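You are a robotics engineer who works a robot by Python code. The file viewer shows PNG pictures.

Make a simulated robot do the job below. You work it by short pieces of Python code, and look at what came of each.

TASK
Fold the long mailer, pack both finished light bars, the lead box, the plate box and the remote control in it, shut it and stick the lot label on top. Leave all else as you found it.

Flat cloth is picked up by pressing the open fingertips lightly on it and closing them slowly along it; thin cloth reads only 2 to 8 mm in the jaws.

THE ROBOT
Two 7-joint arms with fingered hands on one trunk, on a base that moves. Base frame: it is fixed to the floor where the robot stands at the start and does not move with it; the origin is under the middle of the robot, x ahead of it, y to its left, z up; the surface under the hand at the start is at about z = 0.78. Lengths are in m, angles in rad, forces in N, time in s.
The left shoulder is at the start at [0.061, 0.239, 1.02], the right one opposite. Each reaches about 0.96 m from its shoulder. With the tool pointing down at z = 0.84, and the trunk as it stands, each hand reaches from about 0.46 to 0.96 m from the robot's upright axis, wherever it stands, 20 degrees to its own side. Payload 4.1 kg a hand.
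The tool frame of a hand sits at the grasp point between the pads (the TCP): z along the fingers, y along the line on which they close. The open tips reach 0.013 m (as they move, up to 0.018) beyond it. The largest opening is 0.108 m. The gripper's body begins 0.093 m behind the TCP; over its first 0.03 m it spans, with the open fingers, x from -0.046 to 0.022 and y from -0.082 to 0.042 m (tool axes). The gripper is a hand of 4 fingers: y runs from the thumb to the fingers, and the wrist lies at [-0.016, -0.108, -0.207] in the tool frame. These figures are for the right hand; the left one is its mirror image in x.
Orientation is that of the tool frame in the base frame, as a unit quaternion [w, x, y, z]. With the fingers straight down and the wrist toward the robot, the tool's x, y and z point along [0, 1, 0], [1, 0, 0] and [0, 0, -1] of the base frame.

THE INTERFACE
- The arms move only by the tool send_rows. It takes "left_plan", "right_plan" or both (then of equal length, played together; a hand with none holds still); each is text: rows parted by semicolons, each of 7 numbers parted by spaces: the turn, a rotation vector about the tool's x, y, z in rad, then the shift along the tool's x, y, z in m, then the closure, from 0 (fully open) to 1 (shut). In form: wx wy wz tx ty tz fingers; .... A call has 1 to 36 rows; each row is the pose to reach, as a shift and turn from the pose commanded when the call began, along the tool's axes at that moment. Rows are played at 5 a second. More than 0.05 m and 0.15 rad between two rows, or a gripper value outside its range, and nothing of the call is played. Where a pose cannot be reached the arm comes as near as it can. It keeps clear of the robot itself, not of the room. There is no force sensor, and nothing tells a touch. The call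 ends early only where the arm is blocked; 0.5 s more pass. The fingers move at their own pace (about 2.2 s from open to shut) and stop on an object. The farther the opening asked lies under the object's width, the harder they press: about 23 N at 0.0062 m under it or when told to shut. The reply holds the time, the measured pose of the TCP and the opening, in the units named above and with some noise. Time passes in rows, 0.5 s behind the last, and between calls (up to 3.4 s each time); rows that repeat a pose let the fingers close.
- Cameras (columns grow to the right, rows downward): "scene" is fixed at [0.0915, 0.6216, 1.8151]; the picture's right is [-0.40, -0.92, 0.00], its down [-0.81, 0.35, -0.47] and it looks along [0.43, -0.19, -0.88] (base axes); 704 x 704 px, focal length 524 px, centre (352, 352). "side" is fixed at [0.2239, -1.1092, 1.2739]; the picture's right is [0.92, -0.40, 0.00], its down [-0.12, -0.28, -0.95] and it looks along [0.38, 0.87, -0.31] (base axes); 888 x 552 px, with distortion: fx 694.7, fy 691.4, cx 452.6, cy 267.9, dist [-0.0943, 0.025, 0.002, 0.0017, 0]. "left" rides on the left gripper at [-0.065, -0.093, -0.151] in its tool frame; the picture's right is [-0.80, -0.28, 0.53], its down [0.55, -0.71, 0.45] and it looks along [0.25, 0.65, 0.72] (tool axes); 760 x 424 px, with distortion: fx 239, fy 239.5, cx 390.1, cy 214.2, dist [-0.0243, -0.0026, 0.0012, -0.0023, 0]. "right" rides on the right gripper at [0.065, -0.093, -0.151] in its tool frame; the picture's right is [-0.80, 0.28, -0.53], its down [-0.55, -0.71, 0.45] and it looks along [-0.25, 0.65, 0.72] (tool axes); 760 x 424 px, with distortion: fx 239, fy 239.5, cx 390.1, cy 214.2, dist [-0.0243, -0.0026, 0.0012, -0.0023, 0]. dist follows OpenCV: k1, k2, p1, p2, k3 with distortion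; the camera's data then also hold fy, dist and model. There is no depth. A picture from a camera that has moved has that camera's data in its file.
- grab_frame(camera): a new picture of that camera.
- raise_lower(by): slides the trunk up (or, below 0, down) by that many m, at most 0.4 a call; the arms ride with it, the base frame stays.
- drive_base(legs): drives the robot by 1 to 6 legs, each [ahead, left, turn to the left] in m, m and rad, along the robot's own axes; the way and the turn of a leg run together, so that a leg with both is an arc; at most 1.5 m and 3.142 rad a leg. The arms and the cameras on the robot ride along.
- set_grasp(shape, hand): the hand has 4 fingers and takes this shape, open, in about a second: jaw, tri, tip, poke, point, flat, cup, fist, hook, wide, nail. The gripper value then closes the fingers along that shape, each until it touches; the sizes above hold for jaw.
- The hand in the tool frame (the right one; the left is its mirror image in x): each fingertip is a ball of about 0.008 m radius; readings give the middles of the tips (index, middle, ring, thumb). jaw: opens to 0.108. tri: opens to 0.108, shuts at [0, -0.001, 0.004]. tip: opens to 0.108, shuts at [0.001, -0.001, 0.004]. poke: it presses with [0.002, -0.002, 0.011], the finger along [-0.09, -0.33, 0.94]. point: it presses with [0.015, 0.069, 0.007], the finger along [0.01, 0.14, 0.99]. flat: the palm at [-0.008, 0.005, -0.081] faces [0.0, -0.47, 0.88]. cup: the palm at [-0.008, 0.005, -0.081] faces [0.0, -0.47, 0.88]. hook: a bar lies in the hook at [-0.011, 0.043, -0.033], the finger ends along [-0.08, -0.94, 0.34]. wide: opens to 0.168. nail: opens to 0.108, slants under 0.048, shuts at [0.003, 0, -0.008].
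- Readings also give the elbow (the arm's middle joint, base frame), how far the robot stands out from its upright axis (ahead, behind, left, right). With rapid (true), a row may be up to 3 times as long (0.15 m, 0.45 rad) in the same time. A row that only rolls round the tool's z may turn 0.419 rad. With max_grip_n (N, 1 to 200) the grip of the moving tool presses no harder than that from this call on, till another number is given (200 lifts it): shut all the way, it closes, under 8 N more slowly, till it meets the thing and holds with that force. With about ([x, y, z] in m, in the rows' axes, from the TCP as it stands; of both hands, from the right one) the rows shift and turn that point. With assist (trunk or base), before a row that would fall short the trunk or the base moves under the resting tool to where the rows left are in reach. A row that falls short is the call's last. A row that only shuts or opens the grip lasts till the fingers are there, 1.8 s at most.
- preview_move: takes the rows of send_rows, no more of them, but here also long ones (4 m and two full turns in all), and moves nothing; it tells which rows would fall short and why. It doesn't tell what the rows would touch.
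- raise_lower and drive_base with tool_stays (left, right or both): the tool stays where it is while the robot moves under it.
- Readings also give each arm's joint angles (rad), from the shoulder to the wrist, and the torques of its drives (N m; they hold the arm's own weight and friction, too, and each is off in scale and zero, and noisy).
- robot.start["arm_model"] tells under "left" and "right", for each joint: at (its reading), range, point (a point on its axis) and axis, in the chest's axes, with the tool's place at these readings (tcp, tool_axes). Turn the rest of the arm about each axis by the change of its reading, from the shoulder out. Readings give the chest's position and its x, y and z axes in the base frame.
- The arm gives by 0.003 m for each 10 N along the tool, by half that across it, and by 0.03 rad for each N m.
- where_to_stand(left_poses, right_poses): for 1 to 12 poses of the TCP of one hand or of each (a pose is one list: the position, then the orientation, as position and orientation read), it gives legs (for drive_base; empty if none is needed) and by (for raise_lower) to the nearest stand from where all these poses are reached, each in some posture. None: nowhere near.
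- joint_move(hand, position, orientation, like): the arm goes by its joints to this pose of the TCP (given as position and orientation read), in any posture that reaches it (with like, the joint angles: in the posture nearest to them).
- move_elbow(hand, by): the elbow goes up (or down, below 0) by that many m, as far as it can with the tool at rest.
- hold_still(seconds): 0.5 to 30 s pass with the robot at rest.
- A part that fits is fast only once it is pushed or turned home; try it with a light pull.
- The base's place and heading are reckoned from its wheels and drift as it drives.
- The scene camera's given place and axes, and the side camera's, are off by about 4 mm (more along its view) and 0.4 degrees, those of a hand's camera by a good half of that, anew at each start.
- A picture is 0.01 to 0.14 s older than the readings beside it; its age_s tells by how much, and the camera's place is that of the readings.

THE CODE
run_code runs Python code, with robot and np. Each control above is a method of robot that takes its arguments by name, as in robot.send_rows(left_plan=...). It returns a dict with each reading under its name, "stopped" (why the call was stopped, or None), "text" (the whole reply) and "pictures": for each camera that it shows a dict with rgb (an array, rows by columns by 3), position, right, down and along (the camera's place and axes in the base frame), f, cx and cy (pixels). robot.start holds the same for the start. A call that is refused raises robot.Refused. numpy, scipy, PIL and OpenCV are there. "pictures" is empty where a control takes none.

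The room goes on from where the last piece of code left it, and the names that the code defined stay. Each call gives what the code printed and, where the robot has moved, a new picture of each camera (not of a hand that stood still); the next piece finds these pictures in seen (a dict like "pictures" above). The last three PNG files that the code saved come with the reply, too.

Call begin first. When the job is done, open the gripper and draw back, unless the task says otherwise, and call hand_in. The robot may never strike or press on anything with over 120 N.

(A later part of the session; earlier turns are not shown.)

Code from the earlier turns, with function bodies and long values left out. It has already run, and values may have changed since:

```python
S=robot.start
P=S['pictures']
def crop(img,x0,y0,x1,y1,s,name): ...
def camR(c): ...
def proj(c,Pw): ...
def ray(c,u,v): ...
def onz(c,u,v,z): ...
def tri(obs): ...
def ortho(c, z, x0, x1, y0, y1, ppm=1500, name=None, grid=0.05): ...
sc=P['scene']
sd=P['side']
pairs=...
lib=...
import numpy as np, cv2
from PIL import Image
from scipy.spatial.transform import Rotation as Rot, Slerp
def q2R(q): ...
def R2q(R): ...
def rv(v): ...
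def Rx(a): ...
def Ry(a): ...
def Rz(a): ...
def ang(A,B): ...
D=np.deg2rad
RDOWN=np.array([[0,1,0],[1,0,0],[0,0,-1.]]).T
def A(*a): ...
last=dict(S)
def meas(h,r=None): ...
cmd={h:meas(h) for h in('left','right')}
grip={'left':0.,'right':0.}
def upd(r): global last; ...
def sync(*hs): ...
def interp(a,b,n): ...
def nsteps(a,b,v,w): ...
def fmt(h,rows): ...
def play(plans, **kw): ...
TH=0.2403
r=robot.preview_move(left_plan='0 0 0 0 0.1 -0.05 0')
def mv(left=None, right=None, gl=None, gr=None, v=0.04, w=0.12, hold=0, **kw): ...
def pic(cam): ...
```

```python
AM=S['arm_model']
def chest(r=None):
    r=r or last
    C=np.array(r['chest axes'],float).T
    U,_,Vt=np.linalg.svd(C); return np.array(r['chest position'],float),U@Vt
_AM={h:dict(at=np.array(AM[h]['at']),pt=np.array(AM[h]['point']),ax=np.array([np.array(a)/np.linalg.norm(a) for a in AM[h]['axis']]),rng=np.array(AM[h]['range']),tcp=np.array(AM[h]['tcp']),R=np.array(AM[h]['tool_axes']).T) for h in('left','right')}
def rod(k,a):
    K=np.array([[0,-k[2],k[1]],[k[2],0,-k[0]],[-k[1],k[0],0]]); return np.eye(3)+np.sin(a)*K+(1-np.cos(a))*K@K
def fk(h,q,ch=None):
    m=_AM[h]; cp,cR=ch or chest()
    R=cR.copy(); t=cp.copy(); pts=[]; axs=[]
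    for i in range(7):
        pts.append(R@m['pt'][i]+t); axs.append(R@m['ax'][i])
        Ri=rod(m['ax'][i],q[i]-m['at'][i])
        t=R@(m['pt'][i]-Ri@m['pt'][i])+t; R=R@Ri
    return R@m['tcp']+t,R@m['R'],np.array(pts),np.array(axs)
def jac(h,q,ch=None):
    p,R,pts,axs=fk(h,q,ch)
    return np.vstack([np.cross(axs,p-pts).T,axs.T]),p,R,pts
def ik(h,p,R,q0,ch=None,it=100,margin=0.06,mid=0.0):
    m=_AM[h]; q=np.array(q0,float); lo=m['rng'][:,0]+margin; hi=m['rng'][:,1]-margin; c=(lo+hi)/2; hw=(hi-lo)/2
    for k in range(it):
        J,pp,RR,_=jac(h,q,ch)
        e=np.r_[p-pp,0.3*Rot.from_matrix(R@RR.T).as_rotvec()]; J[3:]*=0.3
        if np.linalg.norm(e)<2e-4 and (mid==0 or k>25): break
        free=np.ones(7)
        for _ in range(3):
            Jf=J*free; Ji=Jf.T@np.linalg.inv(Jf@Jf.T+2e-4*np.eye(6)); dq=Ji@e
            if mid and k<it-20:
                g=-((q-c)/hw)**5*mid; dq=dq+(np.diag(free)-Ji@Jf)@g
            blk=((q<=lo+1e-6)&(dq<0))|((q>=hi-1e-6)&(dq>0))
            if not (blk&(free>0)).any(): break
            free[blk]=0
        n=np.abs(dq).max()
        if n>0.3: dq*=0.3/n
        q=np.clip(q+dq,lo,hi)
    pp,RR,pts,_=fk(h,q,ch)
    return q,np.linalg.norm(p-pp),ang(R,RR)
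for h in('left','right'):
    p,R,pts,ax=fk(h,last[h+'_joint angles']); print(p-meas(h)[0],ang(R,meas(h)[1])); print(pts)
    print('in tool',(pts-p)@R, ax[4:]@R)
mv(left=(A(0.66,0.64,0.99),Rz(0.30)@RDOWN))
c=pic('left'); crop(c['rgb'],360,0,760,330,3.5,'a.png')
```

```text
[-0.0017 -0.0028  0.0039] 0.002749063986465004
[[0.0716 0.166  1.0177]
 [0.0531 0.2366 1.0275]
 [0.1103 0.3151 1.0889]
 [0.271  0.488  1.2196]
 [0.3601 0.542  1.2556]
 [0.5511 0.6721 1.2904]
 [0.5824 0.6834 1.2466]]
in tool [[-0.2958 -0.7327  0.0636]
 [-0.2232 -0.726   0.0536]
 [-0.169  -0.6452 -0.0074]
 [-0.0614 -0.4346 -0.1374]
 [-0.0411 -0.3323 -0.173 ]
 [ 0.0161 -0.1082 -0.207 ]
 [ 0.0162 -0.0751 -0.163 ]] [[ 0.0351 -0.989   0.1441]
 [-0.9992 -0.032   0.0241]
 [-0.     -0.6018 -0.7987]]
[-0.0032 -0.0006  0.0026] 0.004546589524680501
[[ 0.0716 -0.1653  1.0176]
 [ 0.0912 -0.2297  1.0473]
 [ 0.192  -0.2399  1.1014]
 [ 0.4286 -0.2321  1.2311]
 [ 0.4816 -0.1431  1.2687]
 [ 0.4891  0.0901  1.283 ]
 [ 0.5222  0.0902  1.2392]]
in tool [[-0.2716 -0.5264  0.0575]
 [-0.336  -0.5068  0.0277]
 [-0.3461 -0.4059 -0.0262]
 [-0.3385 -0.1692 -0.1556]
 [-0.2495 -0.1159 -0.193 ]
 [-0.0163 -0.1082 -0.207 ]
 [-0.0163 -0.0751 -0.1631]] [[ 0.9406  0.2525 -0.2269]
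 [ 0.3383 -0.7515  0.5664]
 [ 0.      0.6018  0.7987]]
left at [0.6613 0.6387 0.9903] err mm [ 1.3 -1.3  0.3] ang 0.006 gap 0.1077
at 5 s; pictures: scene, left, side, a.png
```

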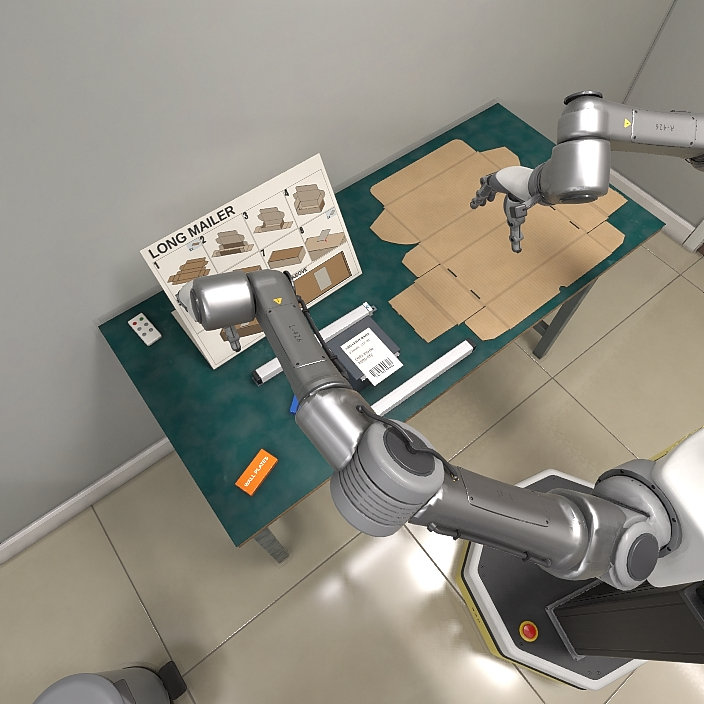

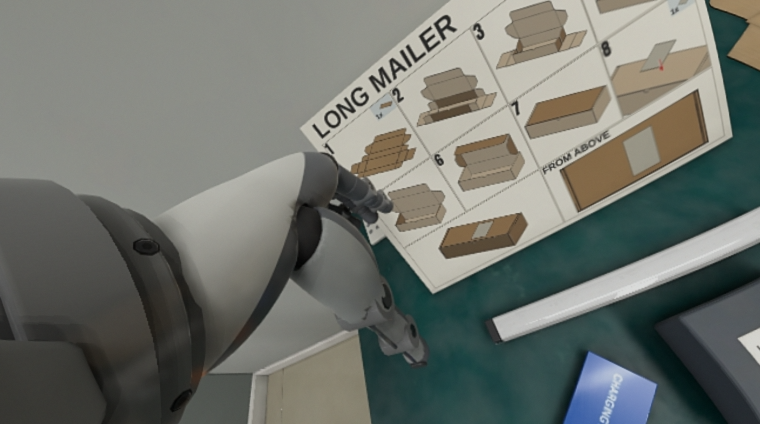

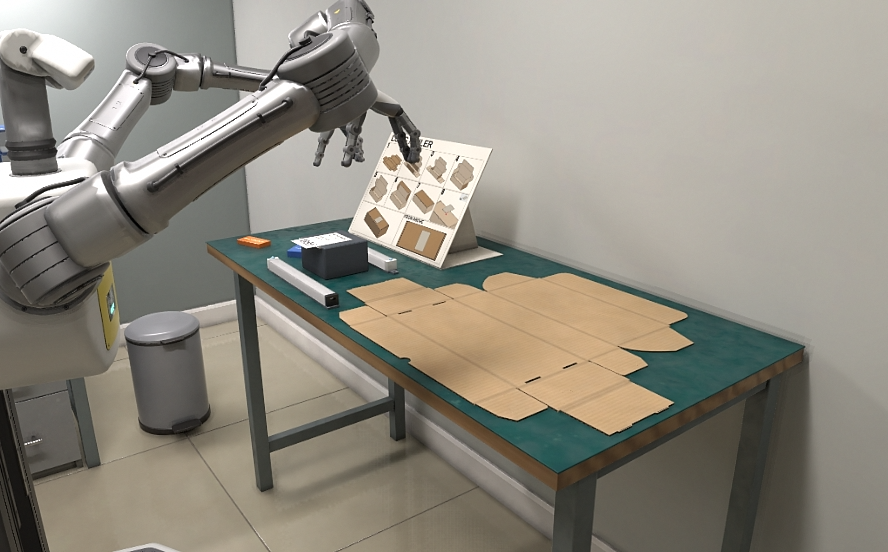

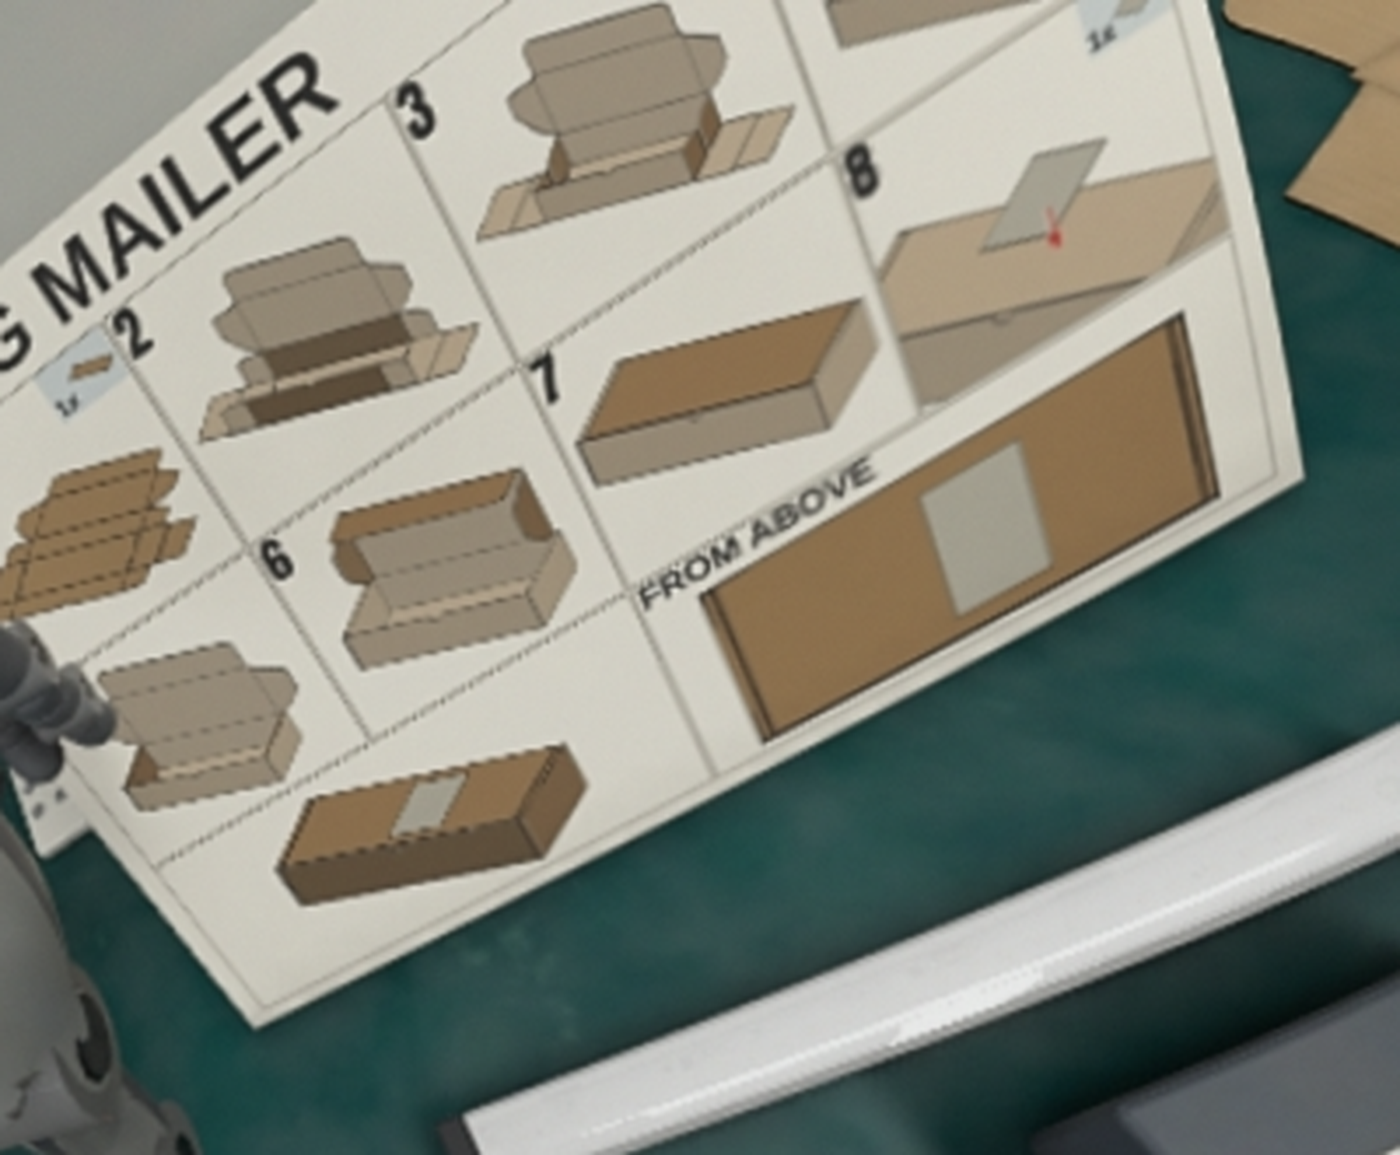

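```python
mv(left=[(A(0.60,0.58,1.08),Rz(0.15)@RDOWN),(A(0.52,0.36,1.08),Ry(-0.3)@RDOWN)],right=[(A(0.58,-0.1,1.08),Ry(-0.15)@RDOWN),(A(0.52,-0.30,1.08),Ry(-0.3)@RDOWN)])
r=upd(robot.raise_lower(by=0.15)); print(r['stopped'])
r=upd(robot.drive_base(legs=[[0.08,-0.25,0.0],[0,0,TH]])); print(r['text']); sync()
```

```text
left at [0.522  0.3582 1.0763] err mm [ 2.  -1.8 -3.7] ang 0.003 gap 0.1077
right at [ 0.5172 -0.3017  1.0807] err mm [-2.8 -1.7  0.7] ang 0.004 gap 0.1073
None
time_s: 13.7
left_position: [0.503, 0.2148, 1.2277]
left_orientation: [0.092, 0.611, 0.777, 0.118]
left_finger_gap: 0.1077
left_shape: jaw
left_fingertips: [[-0.0089, 0.0612, 0.0046], [0.0105, 0.0621, 0.0036], [0.0283, 0.0623, 0.0005], [0.0069, -0.0608, 0.002]]
left_joint angles: [-0.098, 1.934, 0.574, 2.386, 1.335, -1.08, 1.127]
left_joint torques: [8.19, 12.81, 8.04, -5.78, -1.31, 0.34, 0.02]
left_elbow: [0.0389, 0.3438, 1.3159]
right_position: [0.6534, -0.428, 1.23]
right_orientation: [0.092, 0.613, 0.776, 0.119]
right_finger_gap: 0.1073
right_shape: jaw
right_fingertips: [[0.0092, 0.0616, 0.0045], [-0.01, 0.0614, 0.0044], [-0.0282, 0.0619, -0.0001], [-0.0072, -0.0609, 0.0021]]
right_joint angles: [1.723, 1.744, -1.082, 2.138, -1.689, 1.241, -2.236]
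right_joint torques: [8.71, 0.7, 8.86, -3.44, 0.06, -1.09, -0.06]
right_elbow: [0.3773, -0.7809, 1.3273]
trunk travel left (down, up): [-0.674, 0.266]
robot x, y, heading: [0.0815, -0.2504, 0.236]
stands out: [0.594, 0.289, 0.672, 0.663]
chest position: [0.0832, -0.2525, 1.1673]
chest axes: [[0.9729, 0.2314, -0.0024], [-0.2314, 0.9729, 0.0005], [0.0024, 0.0001, 1.0]]
at 14 s; pictures: scene, right, left, side
```

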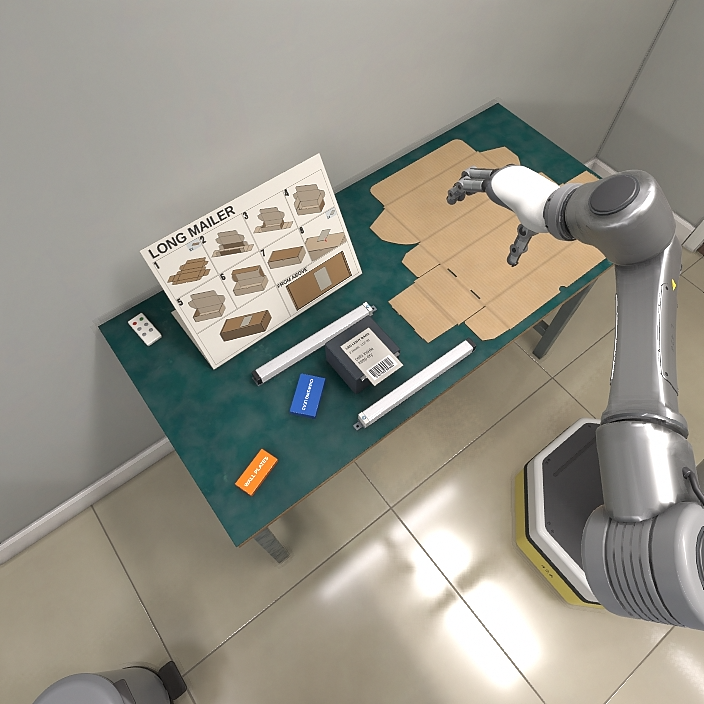

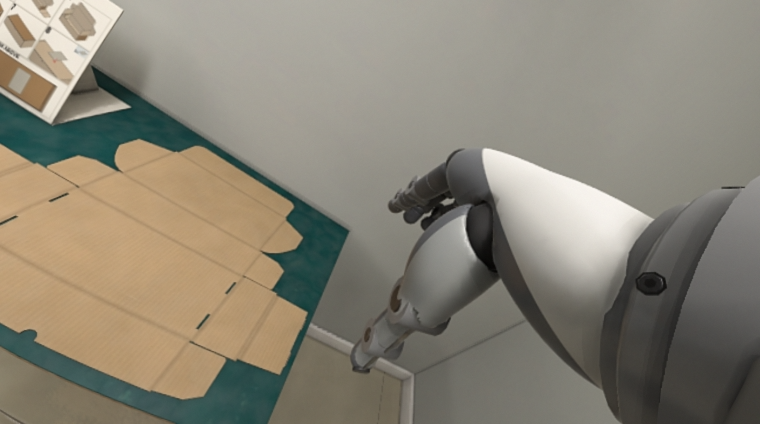

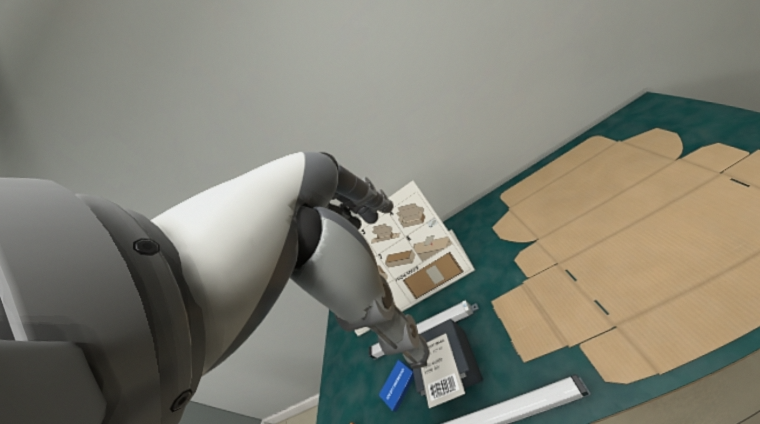

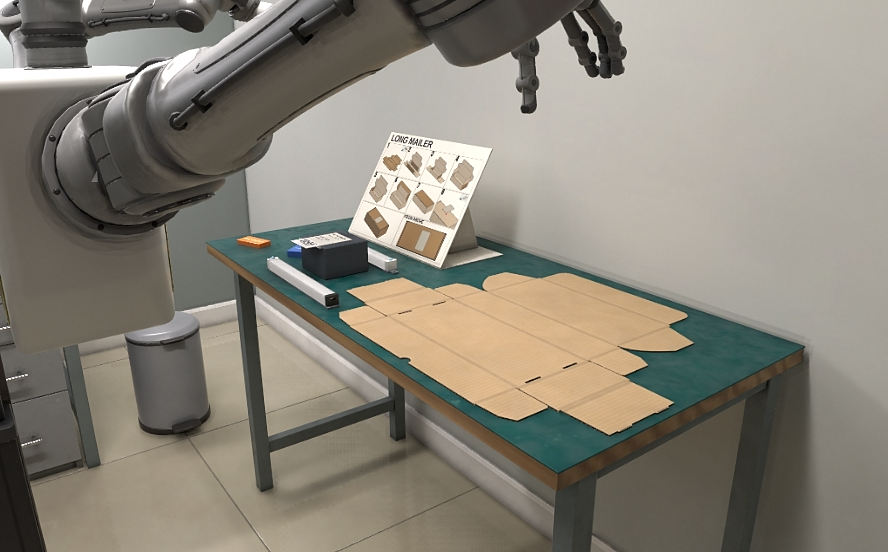

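```python
WR=Rz(TH); WO=WR@A(0.49,-0.261,0.778)
def b2w(p): return (np.asarray(p,float)-WO)@WR
def w2b(p): return np.asarray(p,float)@WR.T+WO
def meas(h,r=None):
    r=r or last
    return b2w(r[h+'_position']),WR.T@q2R(r[h+'_orientation'])
def chest(r=None):
    r=r or last
    C=np.array(r['chest axes'],float).T
    U,_,Vt=np.linalg.svd(C); return b2w(r['chest position']),WR.T@U@Vt
CAL={k:np.zeros(6) for k in('scene','side','left','right')}
def camw(c,name=None,cal=None):
    c=dict(c); p=b2w(c['position']); R=camR(c)@WR
    U,_,Vt=np.linalg.svd(R); R=U@Vt
    x=cal if cal is not None else (CAL[name] if name else np.zeros(6))
    p=p+R.T@x[:3]; R=rv(x[3:])@R
    c.update(position=p,right=R[0],down=R[1],along=R[2]); return c
def rawpic(cam): return robot.grab_frame(camera=cam)['pictures'][cam]
def pic(cam): return camw(rawpic(cam),cam)
def sn(cam): return camw(seen[cam],cam)
sync(); print(cmd, chest())
def Rt(yaw=0,pitch=0,roll=0):
    # degrees. fingers down, wrist toward robot; pitch>0 swings the fingers ahead; roll>0 swings them to the (hand's) left; yaw to the left
    return Rz(D(yaw))@Ry(-D(pitch))@Rx(D(roll))@RDOWN
views=[]
def grabs(hs):
    for h in hs: views.append((h,rawpic(h)))
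grabs(['left','right'])
mv(left=(A(0.14,0.33,0.22),Rt(0,-5)),right=(A(0.14,-0.33,0.22),Rt(0,-5))); grabs(['left','right'])
mv(left=(A(0.28,0.22,0.17),Rt(0,-5)),right=(A(0.28,-0.22,0.17),Rt(0,-5))); grabs(['left','right'])
mv(left=(A(0.16,0.20,0.12),Rt(-25,-10)),right=(A(0.16,-0.20,0.12),Rt(25,-10))); grabs(['left','right'])
im=np.vstack([np.hstack([views[i][1]['rgb'],views[i+1][1]['rgb']]) for i in (2,4)])
Image.fromarray(im).save('a.png')
print(last['left_joint angles'],last['right_joint angles'])
```

```text
{'left': (array([0.0497, 0.3499, 0.4497]), array([[ 0.0021,  0.9552,  0.296 ],
       [ 1.    , -0.0023,  0.0006],
       [ 0.0012,  0.296 , -0.9552]])), 'right': (array([ 0.0428, -0.3102,  0.452 ]), array([[ 0.0062,  0.9548,  0.2973],
       [ 1.    , -0.0068,  0.0011],
       [ 0.0031,  0.2973, -0.9548]]))} (array([-0.4693, -0.004 ,  0.3893]), array([[ 1.    ,  0.0068,  0.0024],
       [-0.0068,  1.    , -0.0005],
       [-0.0024,  0.0005,  1.    ]]))
left at [0.1422 0.3284 0.2188] err mm [ 2.2 -1.6 -1.2] ang 0.004 gap 0.1077
right at [ 0.1419 -0.3287  0.2202] err mm [1.9 1.3 0.2] ang 0.007 gap 0.1073
left at [0.1853 0.2932 0.2059] err mm [-94.7  73.2  35.9] ang 0.009 gap 0.1077
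right at [ 0.1944 -0.2848  0.2006] err mm [-85.6 -64.8  30.6] ang 0.007 gap 0.1073
left at [0.0663 0.2749 0.1526] err mm [-93.7  74.9  32.6] ang 0.007 gap 0.1077
right at [ 0.0765 -0.2664  0.1536] err mm [-83.5 -66.4  33.6] ang 0.005 gap 0.1073
[-1.077, 2.438, 0.716, 2.218, 1.121, -0.471, 1.058] [1.293, 1.379, -1.344, 1.925, -1.703, 0.942, -2.69]
at 19 s; pictures: scene, right, left, side, a.png
```

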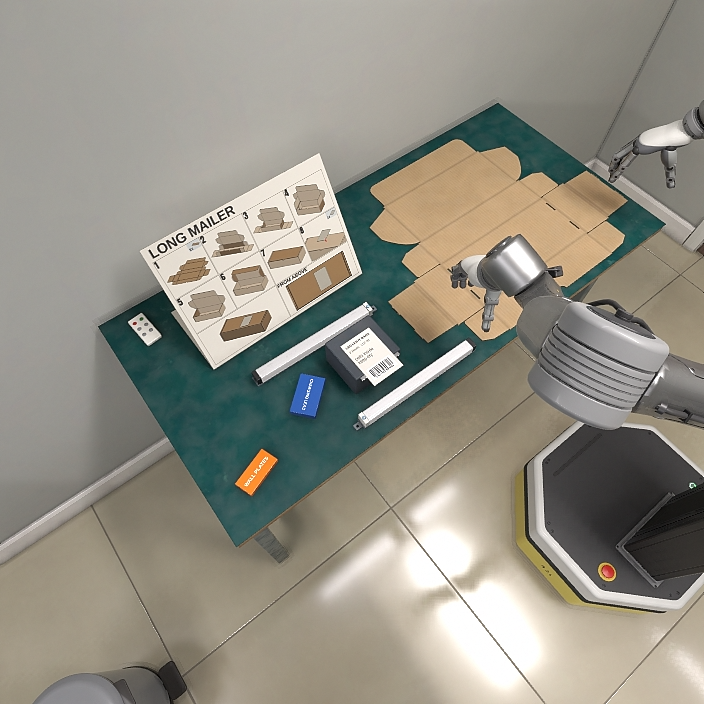

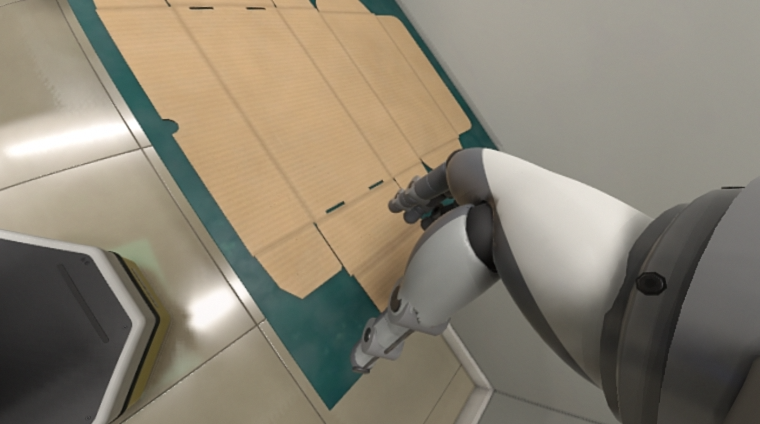

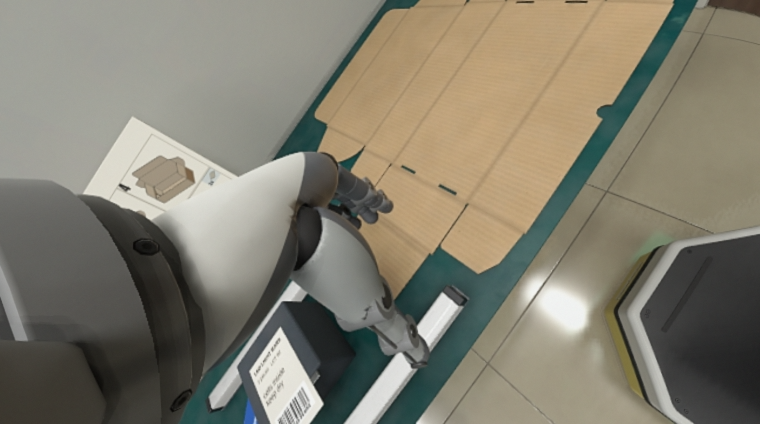

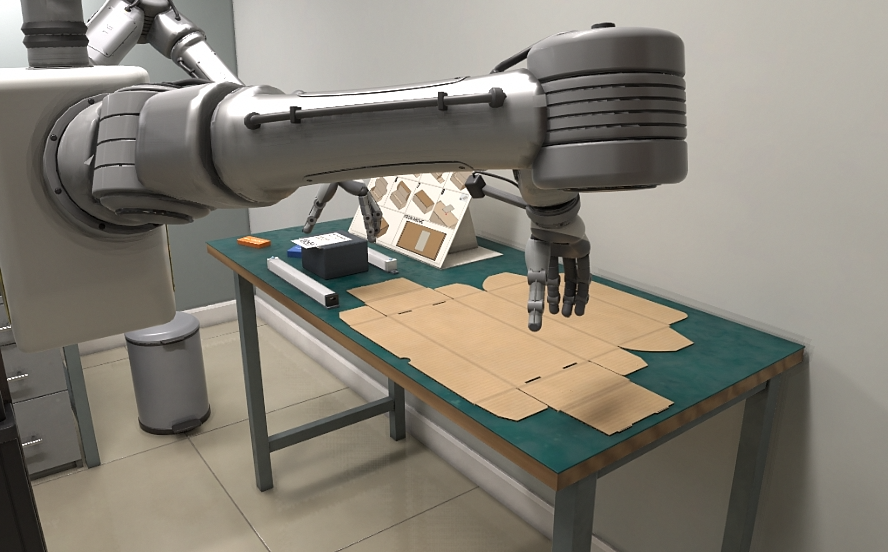

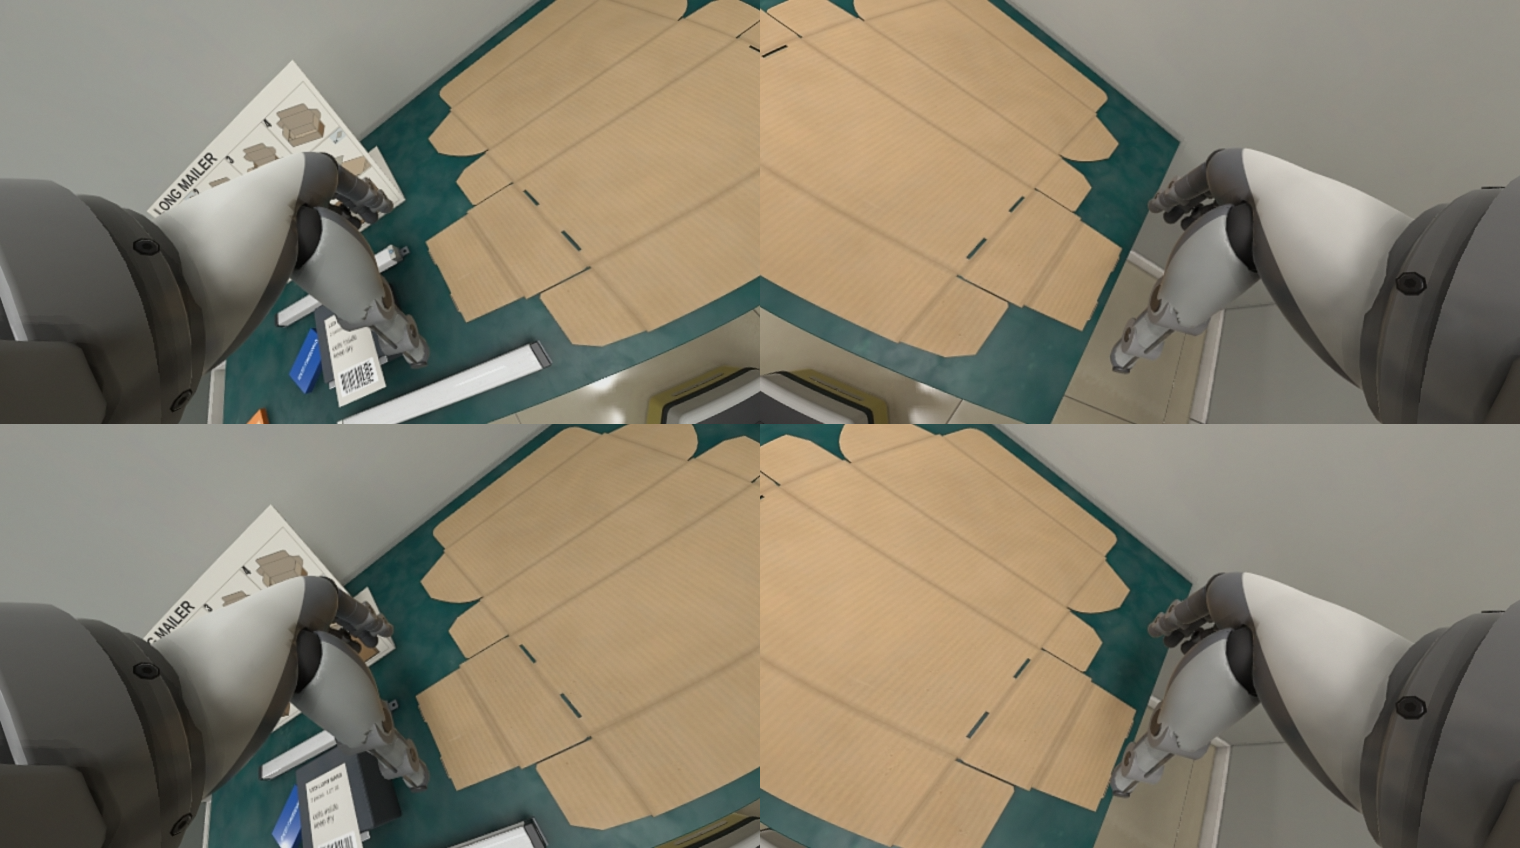

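```python
class Short(Exception): pass
TOL=[0.02,0.12]
def play(plans,**kw):
    n=max(len(v) for v in plans.values())
    plans={h:v+[v[-1]]*(n-len(v)) for h,v in plans.items()}
    i=0
    while i<n:
        j=min(n,i+36)
        while j>i+1 and any(ang(cmd[h][1],v[k][1])>2.8 for h,v in plans.items() for k in range(i,j)): j-=1
        r=upd(robot.send_rows(**{h+'_plan':fmt(h,v[i:j]) for h,v in plans.items()},**kw))
        extra=[l for l in r['text'].split('\n') if not any(l.startswith(k) for k in('time_s','left_','right_','trunk travel','robot x','stands out','chest ','left joints allow','right joints allow'))]
        if extra: print('NOTE:',extra)
        bad=r['stopped'] or any(np.linalg.norm(meas(h)[0]-v[j-1][0])>TOL[0] or ang(meas(h)[1],v[j-1][1])>TOL[1] for h,v in plans.items()) or any('short' in l for l in extra)
        for h,v in plans.items(): grip[h]=v[j-1][2]
        if bad:
            for h,v in plans.items(): print(h,'at',meas(h)[0],'aim',v[j-1][0],'ang',ang(meas(h)[1],v[j-1][1]),last[h+'_joint angles'])
            sync(*plans.keys())
            raise Short(str(r['stopped']))
        for h,v in plans.items(): cmd[h]=(v[j-1][0].copy(),v[j-1][1].copy())
        i=j
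    return True
sync()
print(last['text'][-900:])
rng=np.random.default_rng(0)
def margin(h,q):
    r=_AM[h]['rng']; return np.minimum(q-r[:,0],r[:,1]-q).min()
def sols(h,p,R,n=40,ch=None):
    out=[]; r=_AM[h]['rng']
    for k in range(n):
        q,e,a=ik(h,p,R,rng.uniform(r[:,0],r[:,1]),ch,it=80,mid=0.3)
        if e<1e-3 and a<0.01 and not any(np.abs(q-o).max()<0.3 for o in out): out.append(q)
    return sorted(out,key=lambda q:-margin(h,q))
for h,s in(('left',1),('right',-1)):
    for q in sols(h,A(0.15,0.15*s,0.05),Rt(0,0),30): print(h,np.round(q,2),round(margin(h,q),2),np.round(fk(h,q)[2][3],2))
```

```text
1, 7.42, -3.39, -0.59, 0.38, -0.08]
left_elbow: [0.2146, 0.3002, 1.3526]
right_position: [0.6757, -0.3774, 0.9316]
right_orientation: [-0.036, 0.43, 0.898, -0.08]
right_finger_gap: 0.1073
right_shape: jaw
right_fingertips: [[0.0092, 0.0616, 0.0045], [-0.01, 0.0614, 0.0044], [-0.0282, 0.0619, -0.0001], [-0.0072, -0.0609, 0.0021]]
right_joint angles: [1.293, 1.379, -1.344, 1.925, -1.703, 0.942, -2.69]
right_joint torques: [15.16, 5.29, 10.35, -0.5, 1.15, -0.92, -0.12]
right_elbow: [0.4939, -0.7296, 1.2292]
left joints allow a turn about the tool's z of: [0.175, -0.698]
right joints allow a turn about the tool's z of: [5.934, -0.175]
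trunk travel left (down, up): [-0.674, 0.266]
robot x, y, heading: [0.0815, -0.2504, 0.234]
stands out: [0.64, 0.289, 0.593, 0.637]
chest position: [0.0819, -0.2537, 1.1684]
chest axes: [[0.973, 0.2306, -0.0033], [-0.2306, 0.973, 0.0001], [0.0033, 0.0007, 1.0]]
left [ 1.13  0.95 -1.24  1.83 -2.37  1.19 -1.88] 0.49 [-0.08  0.46  0.34]
left [ 0.7   0.76 -0.95  2.04  0.42 -1.47  1.22] 0.47 [-0.14  0.45  0.19]
left [ 1.31  0.98 -1.77  2.07  0.52 -1.1   1.8 ] 0.44 [-0.08  0.46  0.39]
left [ 0.43  0.22 -0.39  1.96  0.05 -1.68  0.56] 0.32 [-0.21  0.29  0.06]
right [ 1.5   0.89 -1.72  1.79 -2.28  0.98 -1.6 ] 0.58 [-0.05 -0.43  0.44]
right [ 1.2   0.91 -1.31  1.8  -2.36  1.18 -1.84] 0.5 [-0.08 -0.46  0.35]
right [ 1.26  0.93 -1.68  2.06  0.54 -1.16  1.75] 0.46 [-0.08 -0.47  0.36]
right [ 0.5   0.35 -0.57  1.96  0.16 -1.66  0.77] 0.35 [-0.19 -0.35  0.08]
at 19 s; pictures: none, as the robot has not moved
```

```python
QB=np.array([1.2,0.95,-1.6,2.05,0.5,-1.15,1.7])
def jm(h,p,R,like=None):
    kw={} if like is None else {'like':[float(x) for x in like]}
    r=upd(robot.joint_move(hand=h,position=[float(x) for x in w2b(p)],orientation=R2q(WR@R),**kw))
    sync(h); print(h,'jm',r['stopped'],meas(h)[0]-p,round(ang(meas(h)[1],R),3),r[h+'_joint angles'])
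    if r['stopped']: raise Short(r['stopped'])
mv(left=(A(0.07,0.30,0.33),Rt(-10,5)),right=(A(0.07,-0.30,0.33),Rt(10,5)))
for h,s in(('left',1),('right',-1)):
    p=A(0.10,0.28*s,0.33);R=Rt(-10*s,15)
    q,e,a=ik(h,p,R,QB,mid=0.3); print(q,e,a)
    try: jm(h,p,R,q)
    except robot.Refused as ex: print('refused',ex)
```

```text
left at [0.07   0.2993 0.331 ] err mm [ 0.  -0.7  1. ] ang 0.003 gap 0.1077
right at [ 0.071  -0.2991  0.3273] err mm [ 1.   0.9 -2.7] ang 0.008 gap 0.1073
[ 1.0456  1.624  -0.8773  2.4518  0.946  -1.0423  1.1935] 1.3374320428731134e-06 6.498540239268766e-06
left jm None [ 0.     -0.0003  0.0005] 0.005 [1.037, 1.62, -0.848, 2.466, 0.955, -1.065, 1.199]
[ 1.0525  1.531  -0.8354  2.4533  0.9439 -1.1396  1.1938] 9.558007353287748e-05 0.00017123703120246986
right jm None [-0.0007  0.      0.0004] 0.003 [1.009, 1.543, -0.791, 2.461, 0.949, -1.133, 1.187]
at 29 s; pictures: scene, right, left, side
```

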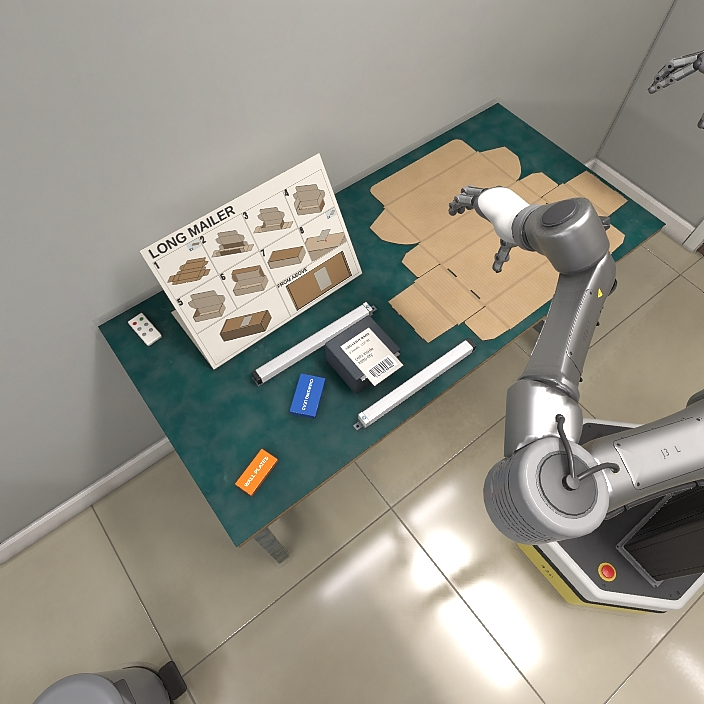

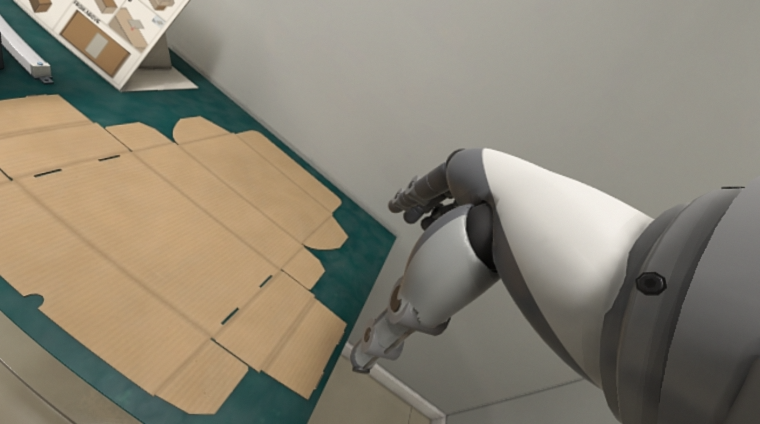

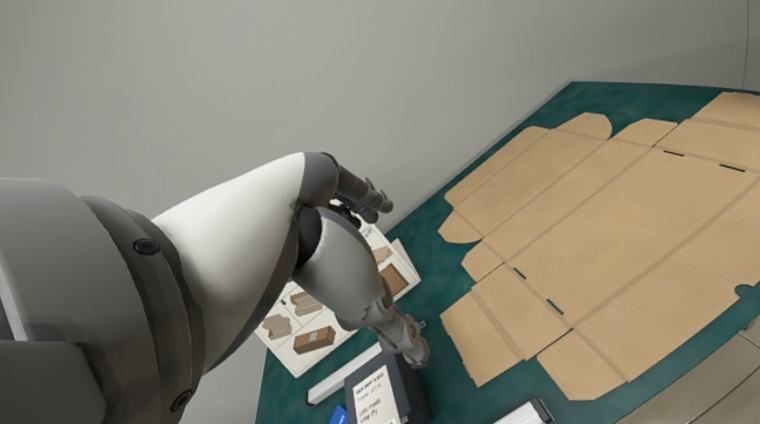

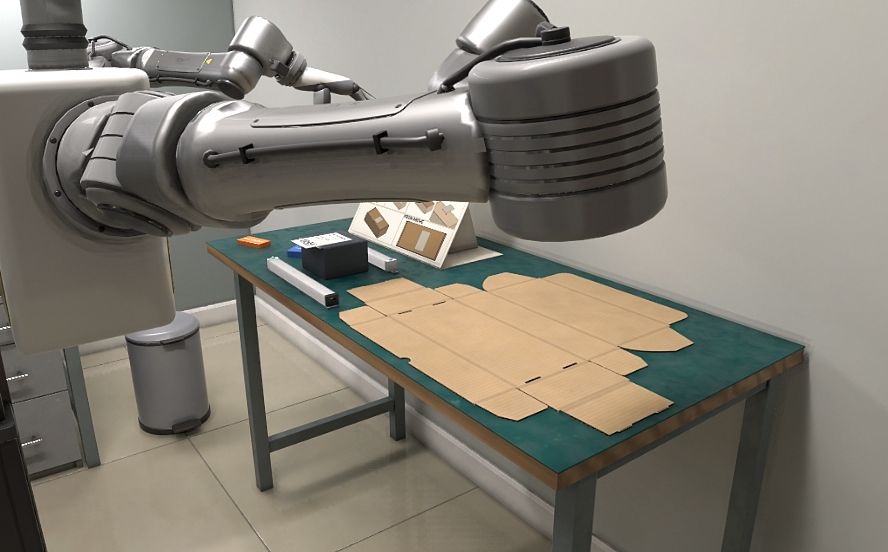

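```python
grabs(['left','right'])
mv(left=(A(0.14,0.26,0.16),Rt(-10,5)),right=(A(0.14,-0.26,0.16),Rt(10,5)))
r=upd(robot.raise_lower(by=0.10)); sync()
grabs(['left','right'])
mv(left=(A(0.30,0.20,0.15),Rt(-10,-5)),right=(A(0.30,-0.20,0.15),Rt(10,-5))); grabs(['left','right'])
mv(left=(A(0.22,0.30,0.12),Rt(10,-10,10)),right=(A(0.22,-0.30,0.12),Rt(-10,-10,-10))); grabs(['left','right'])
mv(left=(A(0.15,0.16,0.10),Rt(-20,-10)),right=(A(0.15,-0.16,0.10),Rt(20,-10))); grabs(['left','right'])
print(last['left_joint angles'],last['right_joint angles'],len(views))
ims=[ortho(camw(views[i][1]),0.003,0.0,0.58,-0.4,0.4,900) for i in (12,13,14,15)]
Image.fromarray(np.vstack([np.hstack(ims[:2]),np.hstack(ims[2:])])).save('a.png')
```

```text
left at [0.1407 0.2615 0.1585] err mm [ 0.7  1.5 -1.5] ang 0.008 gap 0.1077
right at [ 0.142  -0.2589  0.1571] err mm [ 2.   1.1 -2.9] ang 0.004 gap 0.1073
left at [0.3007 0.1995 0.149 ] err mm [ 0.7 -0.5 -1. ] ang 0.006 gap 0.1077
right at [ 0.2999 -0.2006  0.1495] err mm [-0.1 -0.6 -0.5] ang 0.004 gap 0.1073
left at [0.2188 0.2993 0.1211] err mm [-1.2 -0.7  1.1] ang 0.007 gap 0.1077
right at [ 0.2186 -0.3002  0.1227] err mm [-1.4 -0.2  2.7] ang 0.004 gap 0.1073
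left at [0.1503 0.1603 0.101 ] err mm [0.3 0.3 1. ] ang 0.007 gap 0.1077
right at [ 0.1499 -0.1604  0.1005] err mm [-0.1 -0.4  0.5] ang 0.006 gap 0.1073
[0.899, 0.908, -1.243, 1.932, 0.738, -1.098, 0.988] [0.888, 0.857, -1.208, 1.913, 0.737, -1.143, 0.969] 18
at 39 s; pictures: scene, right, left, side, a.png
```

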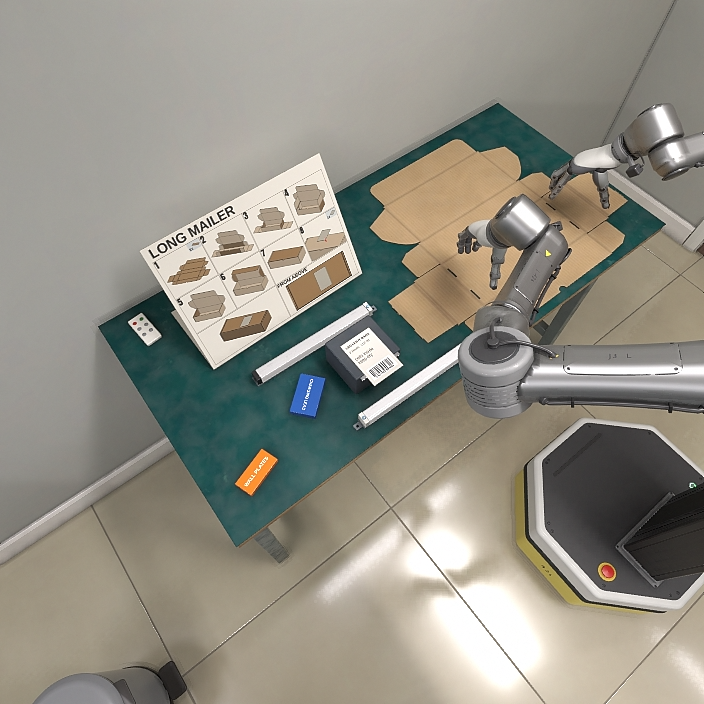

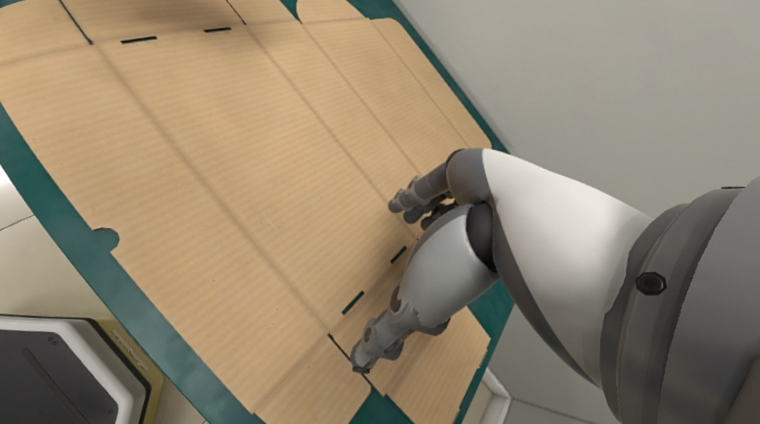

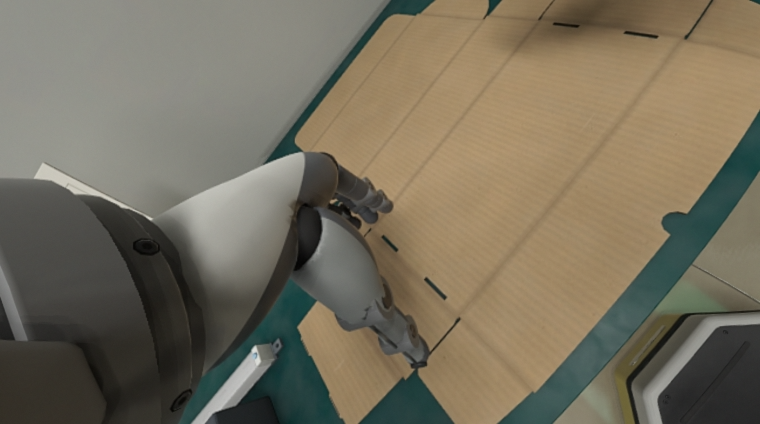

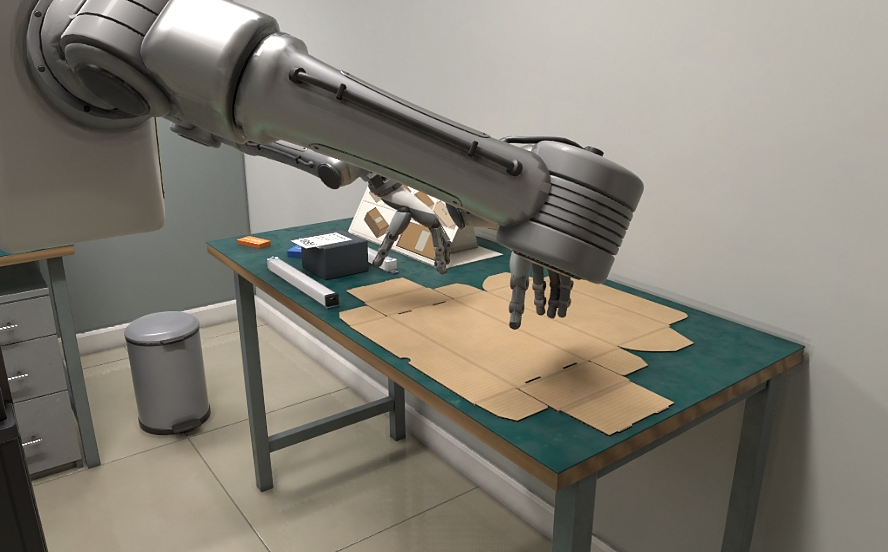

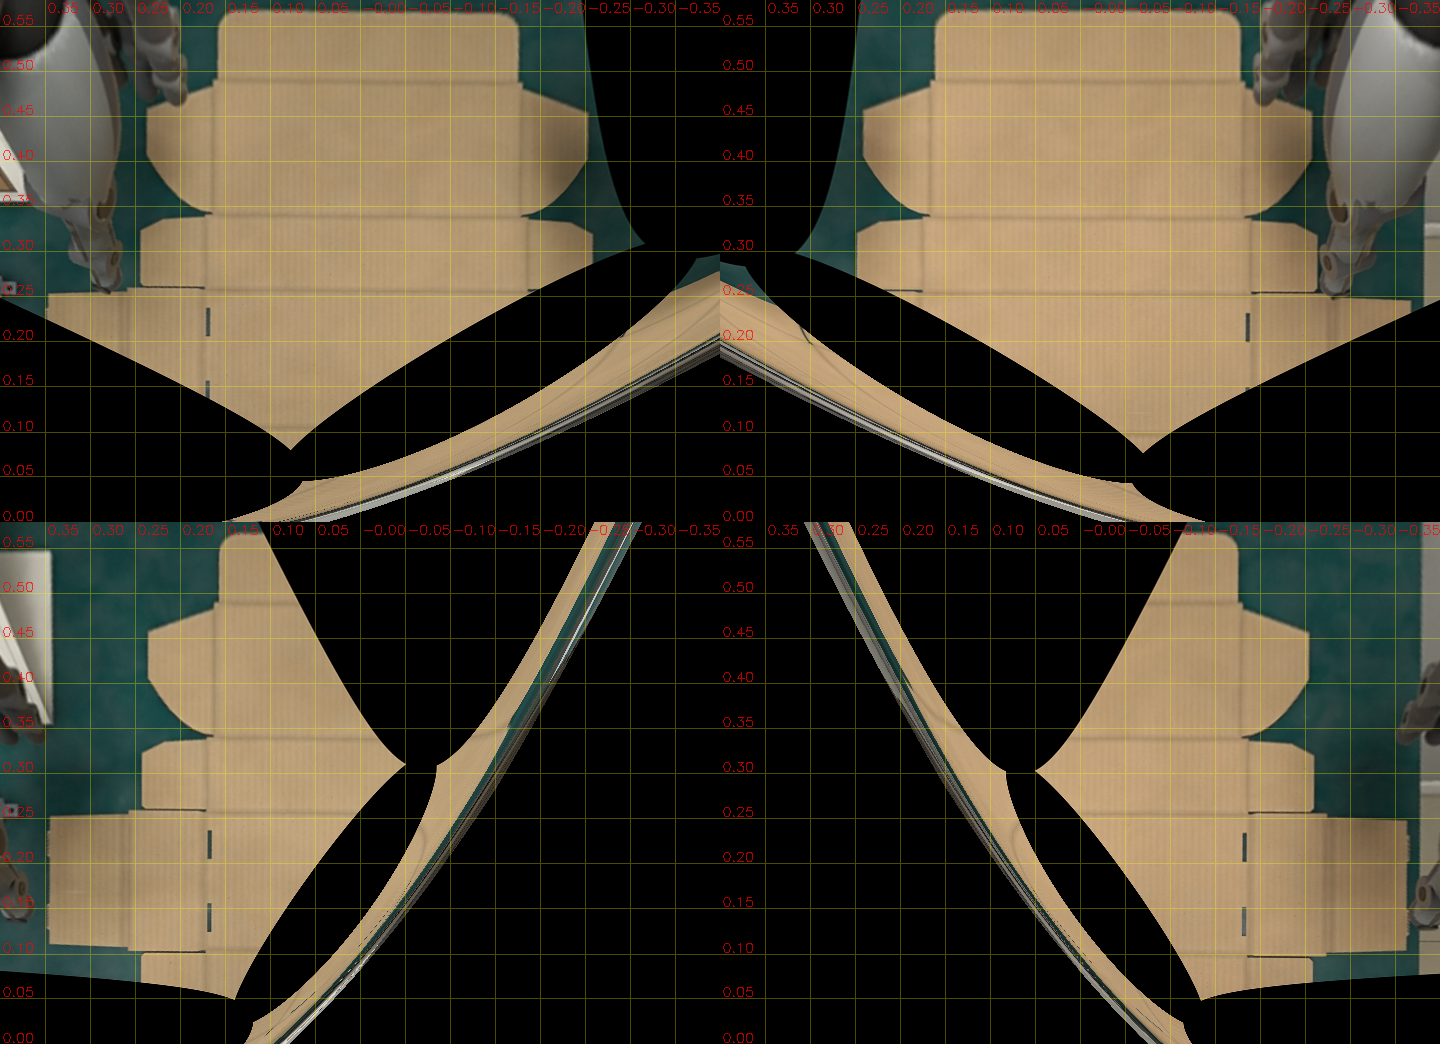

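```python
_proj0=proj
def proj(c,Pw):
    Pw=np.atleast_2d(np.asarray(Pw,float))
    uv=_proj0(c,Pw)
    q=(Pw-np.asarray(c['position']))@camR(c).T
    bad=(q[:,2]<0.01)|((q[:,0]**2+q[:,1]**2)>5.5*q[:,2]**2)
    uv[bad]=-9999
    return uv
a=ortho(camw(views[14][1]),0.003,0.05,0.58,0.12,0.42,2400,grid=0.02)
b=ortho(camw(views[4][1]),0.003,0.0,0.53,0.02,0.42,2400,grid=0.02)
Image.fromarray(np.hstack([a,b])).save('a.png')
ortho(camw(P['scene']),0.003,0.0,0.6,-0.4,0.42,1600,'b.png');
```

```text
Traceback (most recent call last):
  File "code11", line 12, in <module>
    Image.fromarray(np.hstack([a,b])).save('a.png')
                    ~~~~~~~~~^^^^^^^
ValueError: all the input array dimensions except for the concatenation axis must match exactly, but along dimension 0, the array at index 0 has size 1271 and the array at index 1 has size 1272
at 39 s; pictures: none, as the robot has not moved
```

```python
def hcat(ims):
    H=max(i.shape[0] for i in ims); return np.hstack([np.pad(i,((0,H-i.shape[0]),(0,0),(0,0))) for i in ims])
def vcat(ims):
    W=max(i.shape[1] for i in ims); return np.vstack([np.pad(i,((0,0),(0,W-i.shape[1]),(0,0))) for i in ims])
def save(im,n): Image.fromarray(im).save(n)
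save(hcat([a,b]),'a.png')
ortho(camw(P['scene']),0.003,0.0,0.6,-0.4,0.42,1600,'b.png');
```

```text
at 39 s; pictures: a.png, b.png
```

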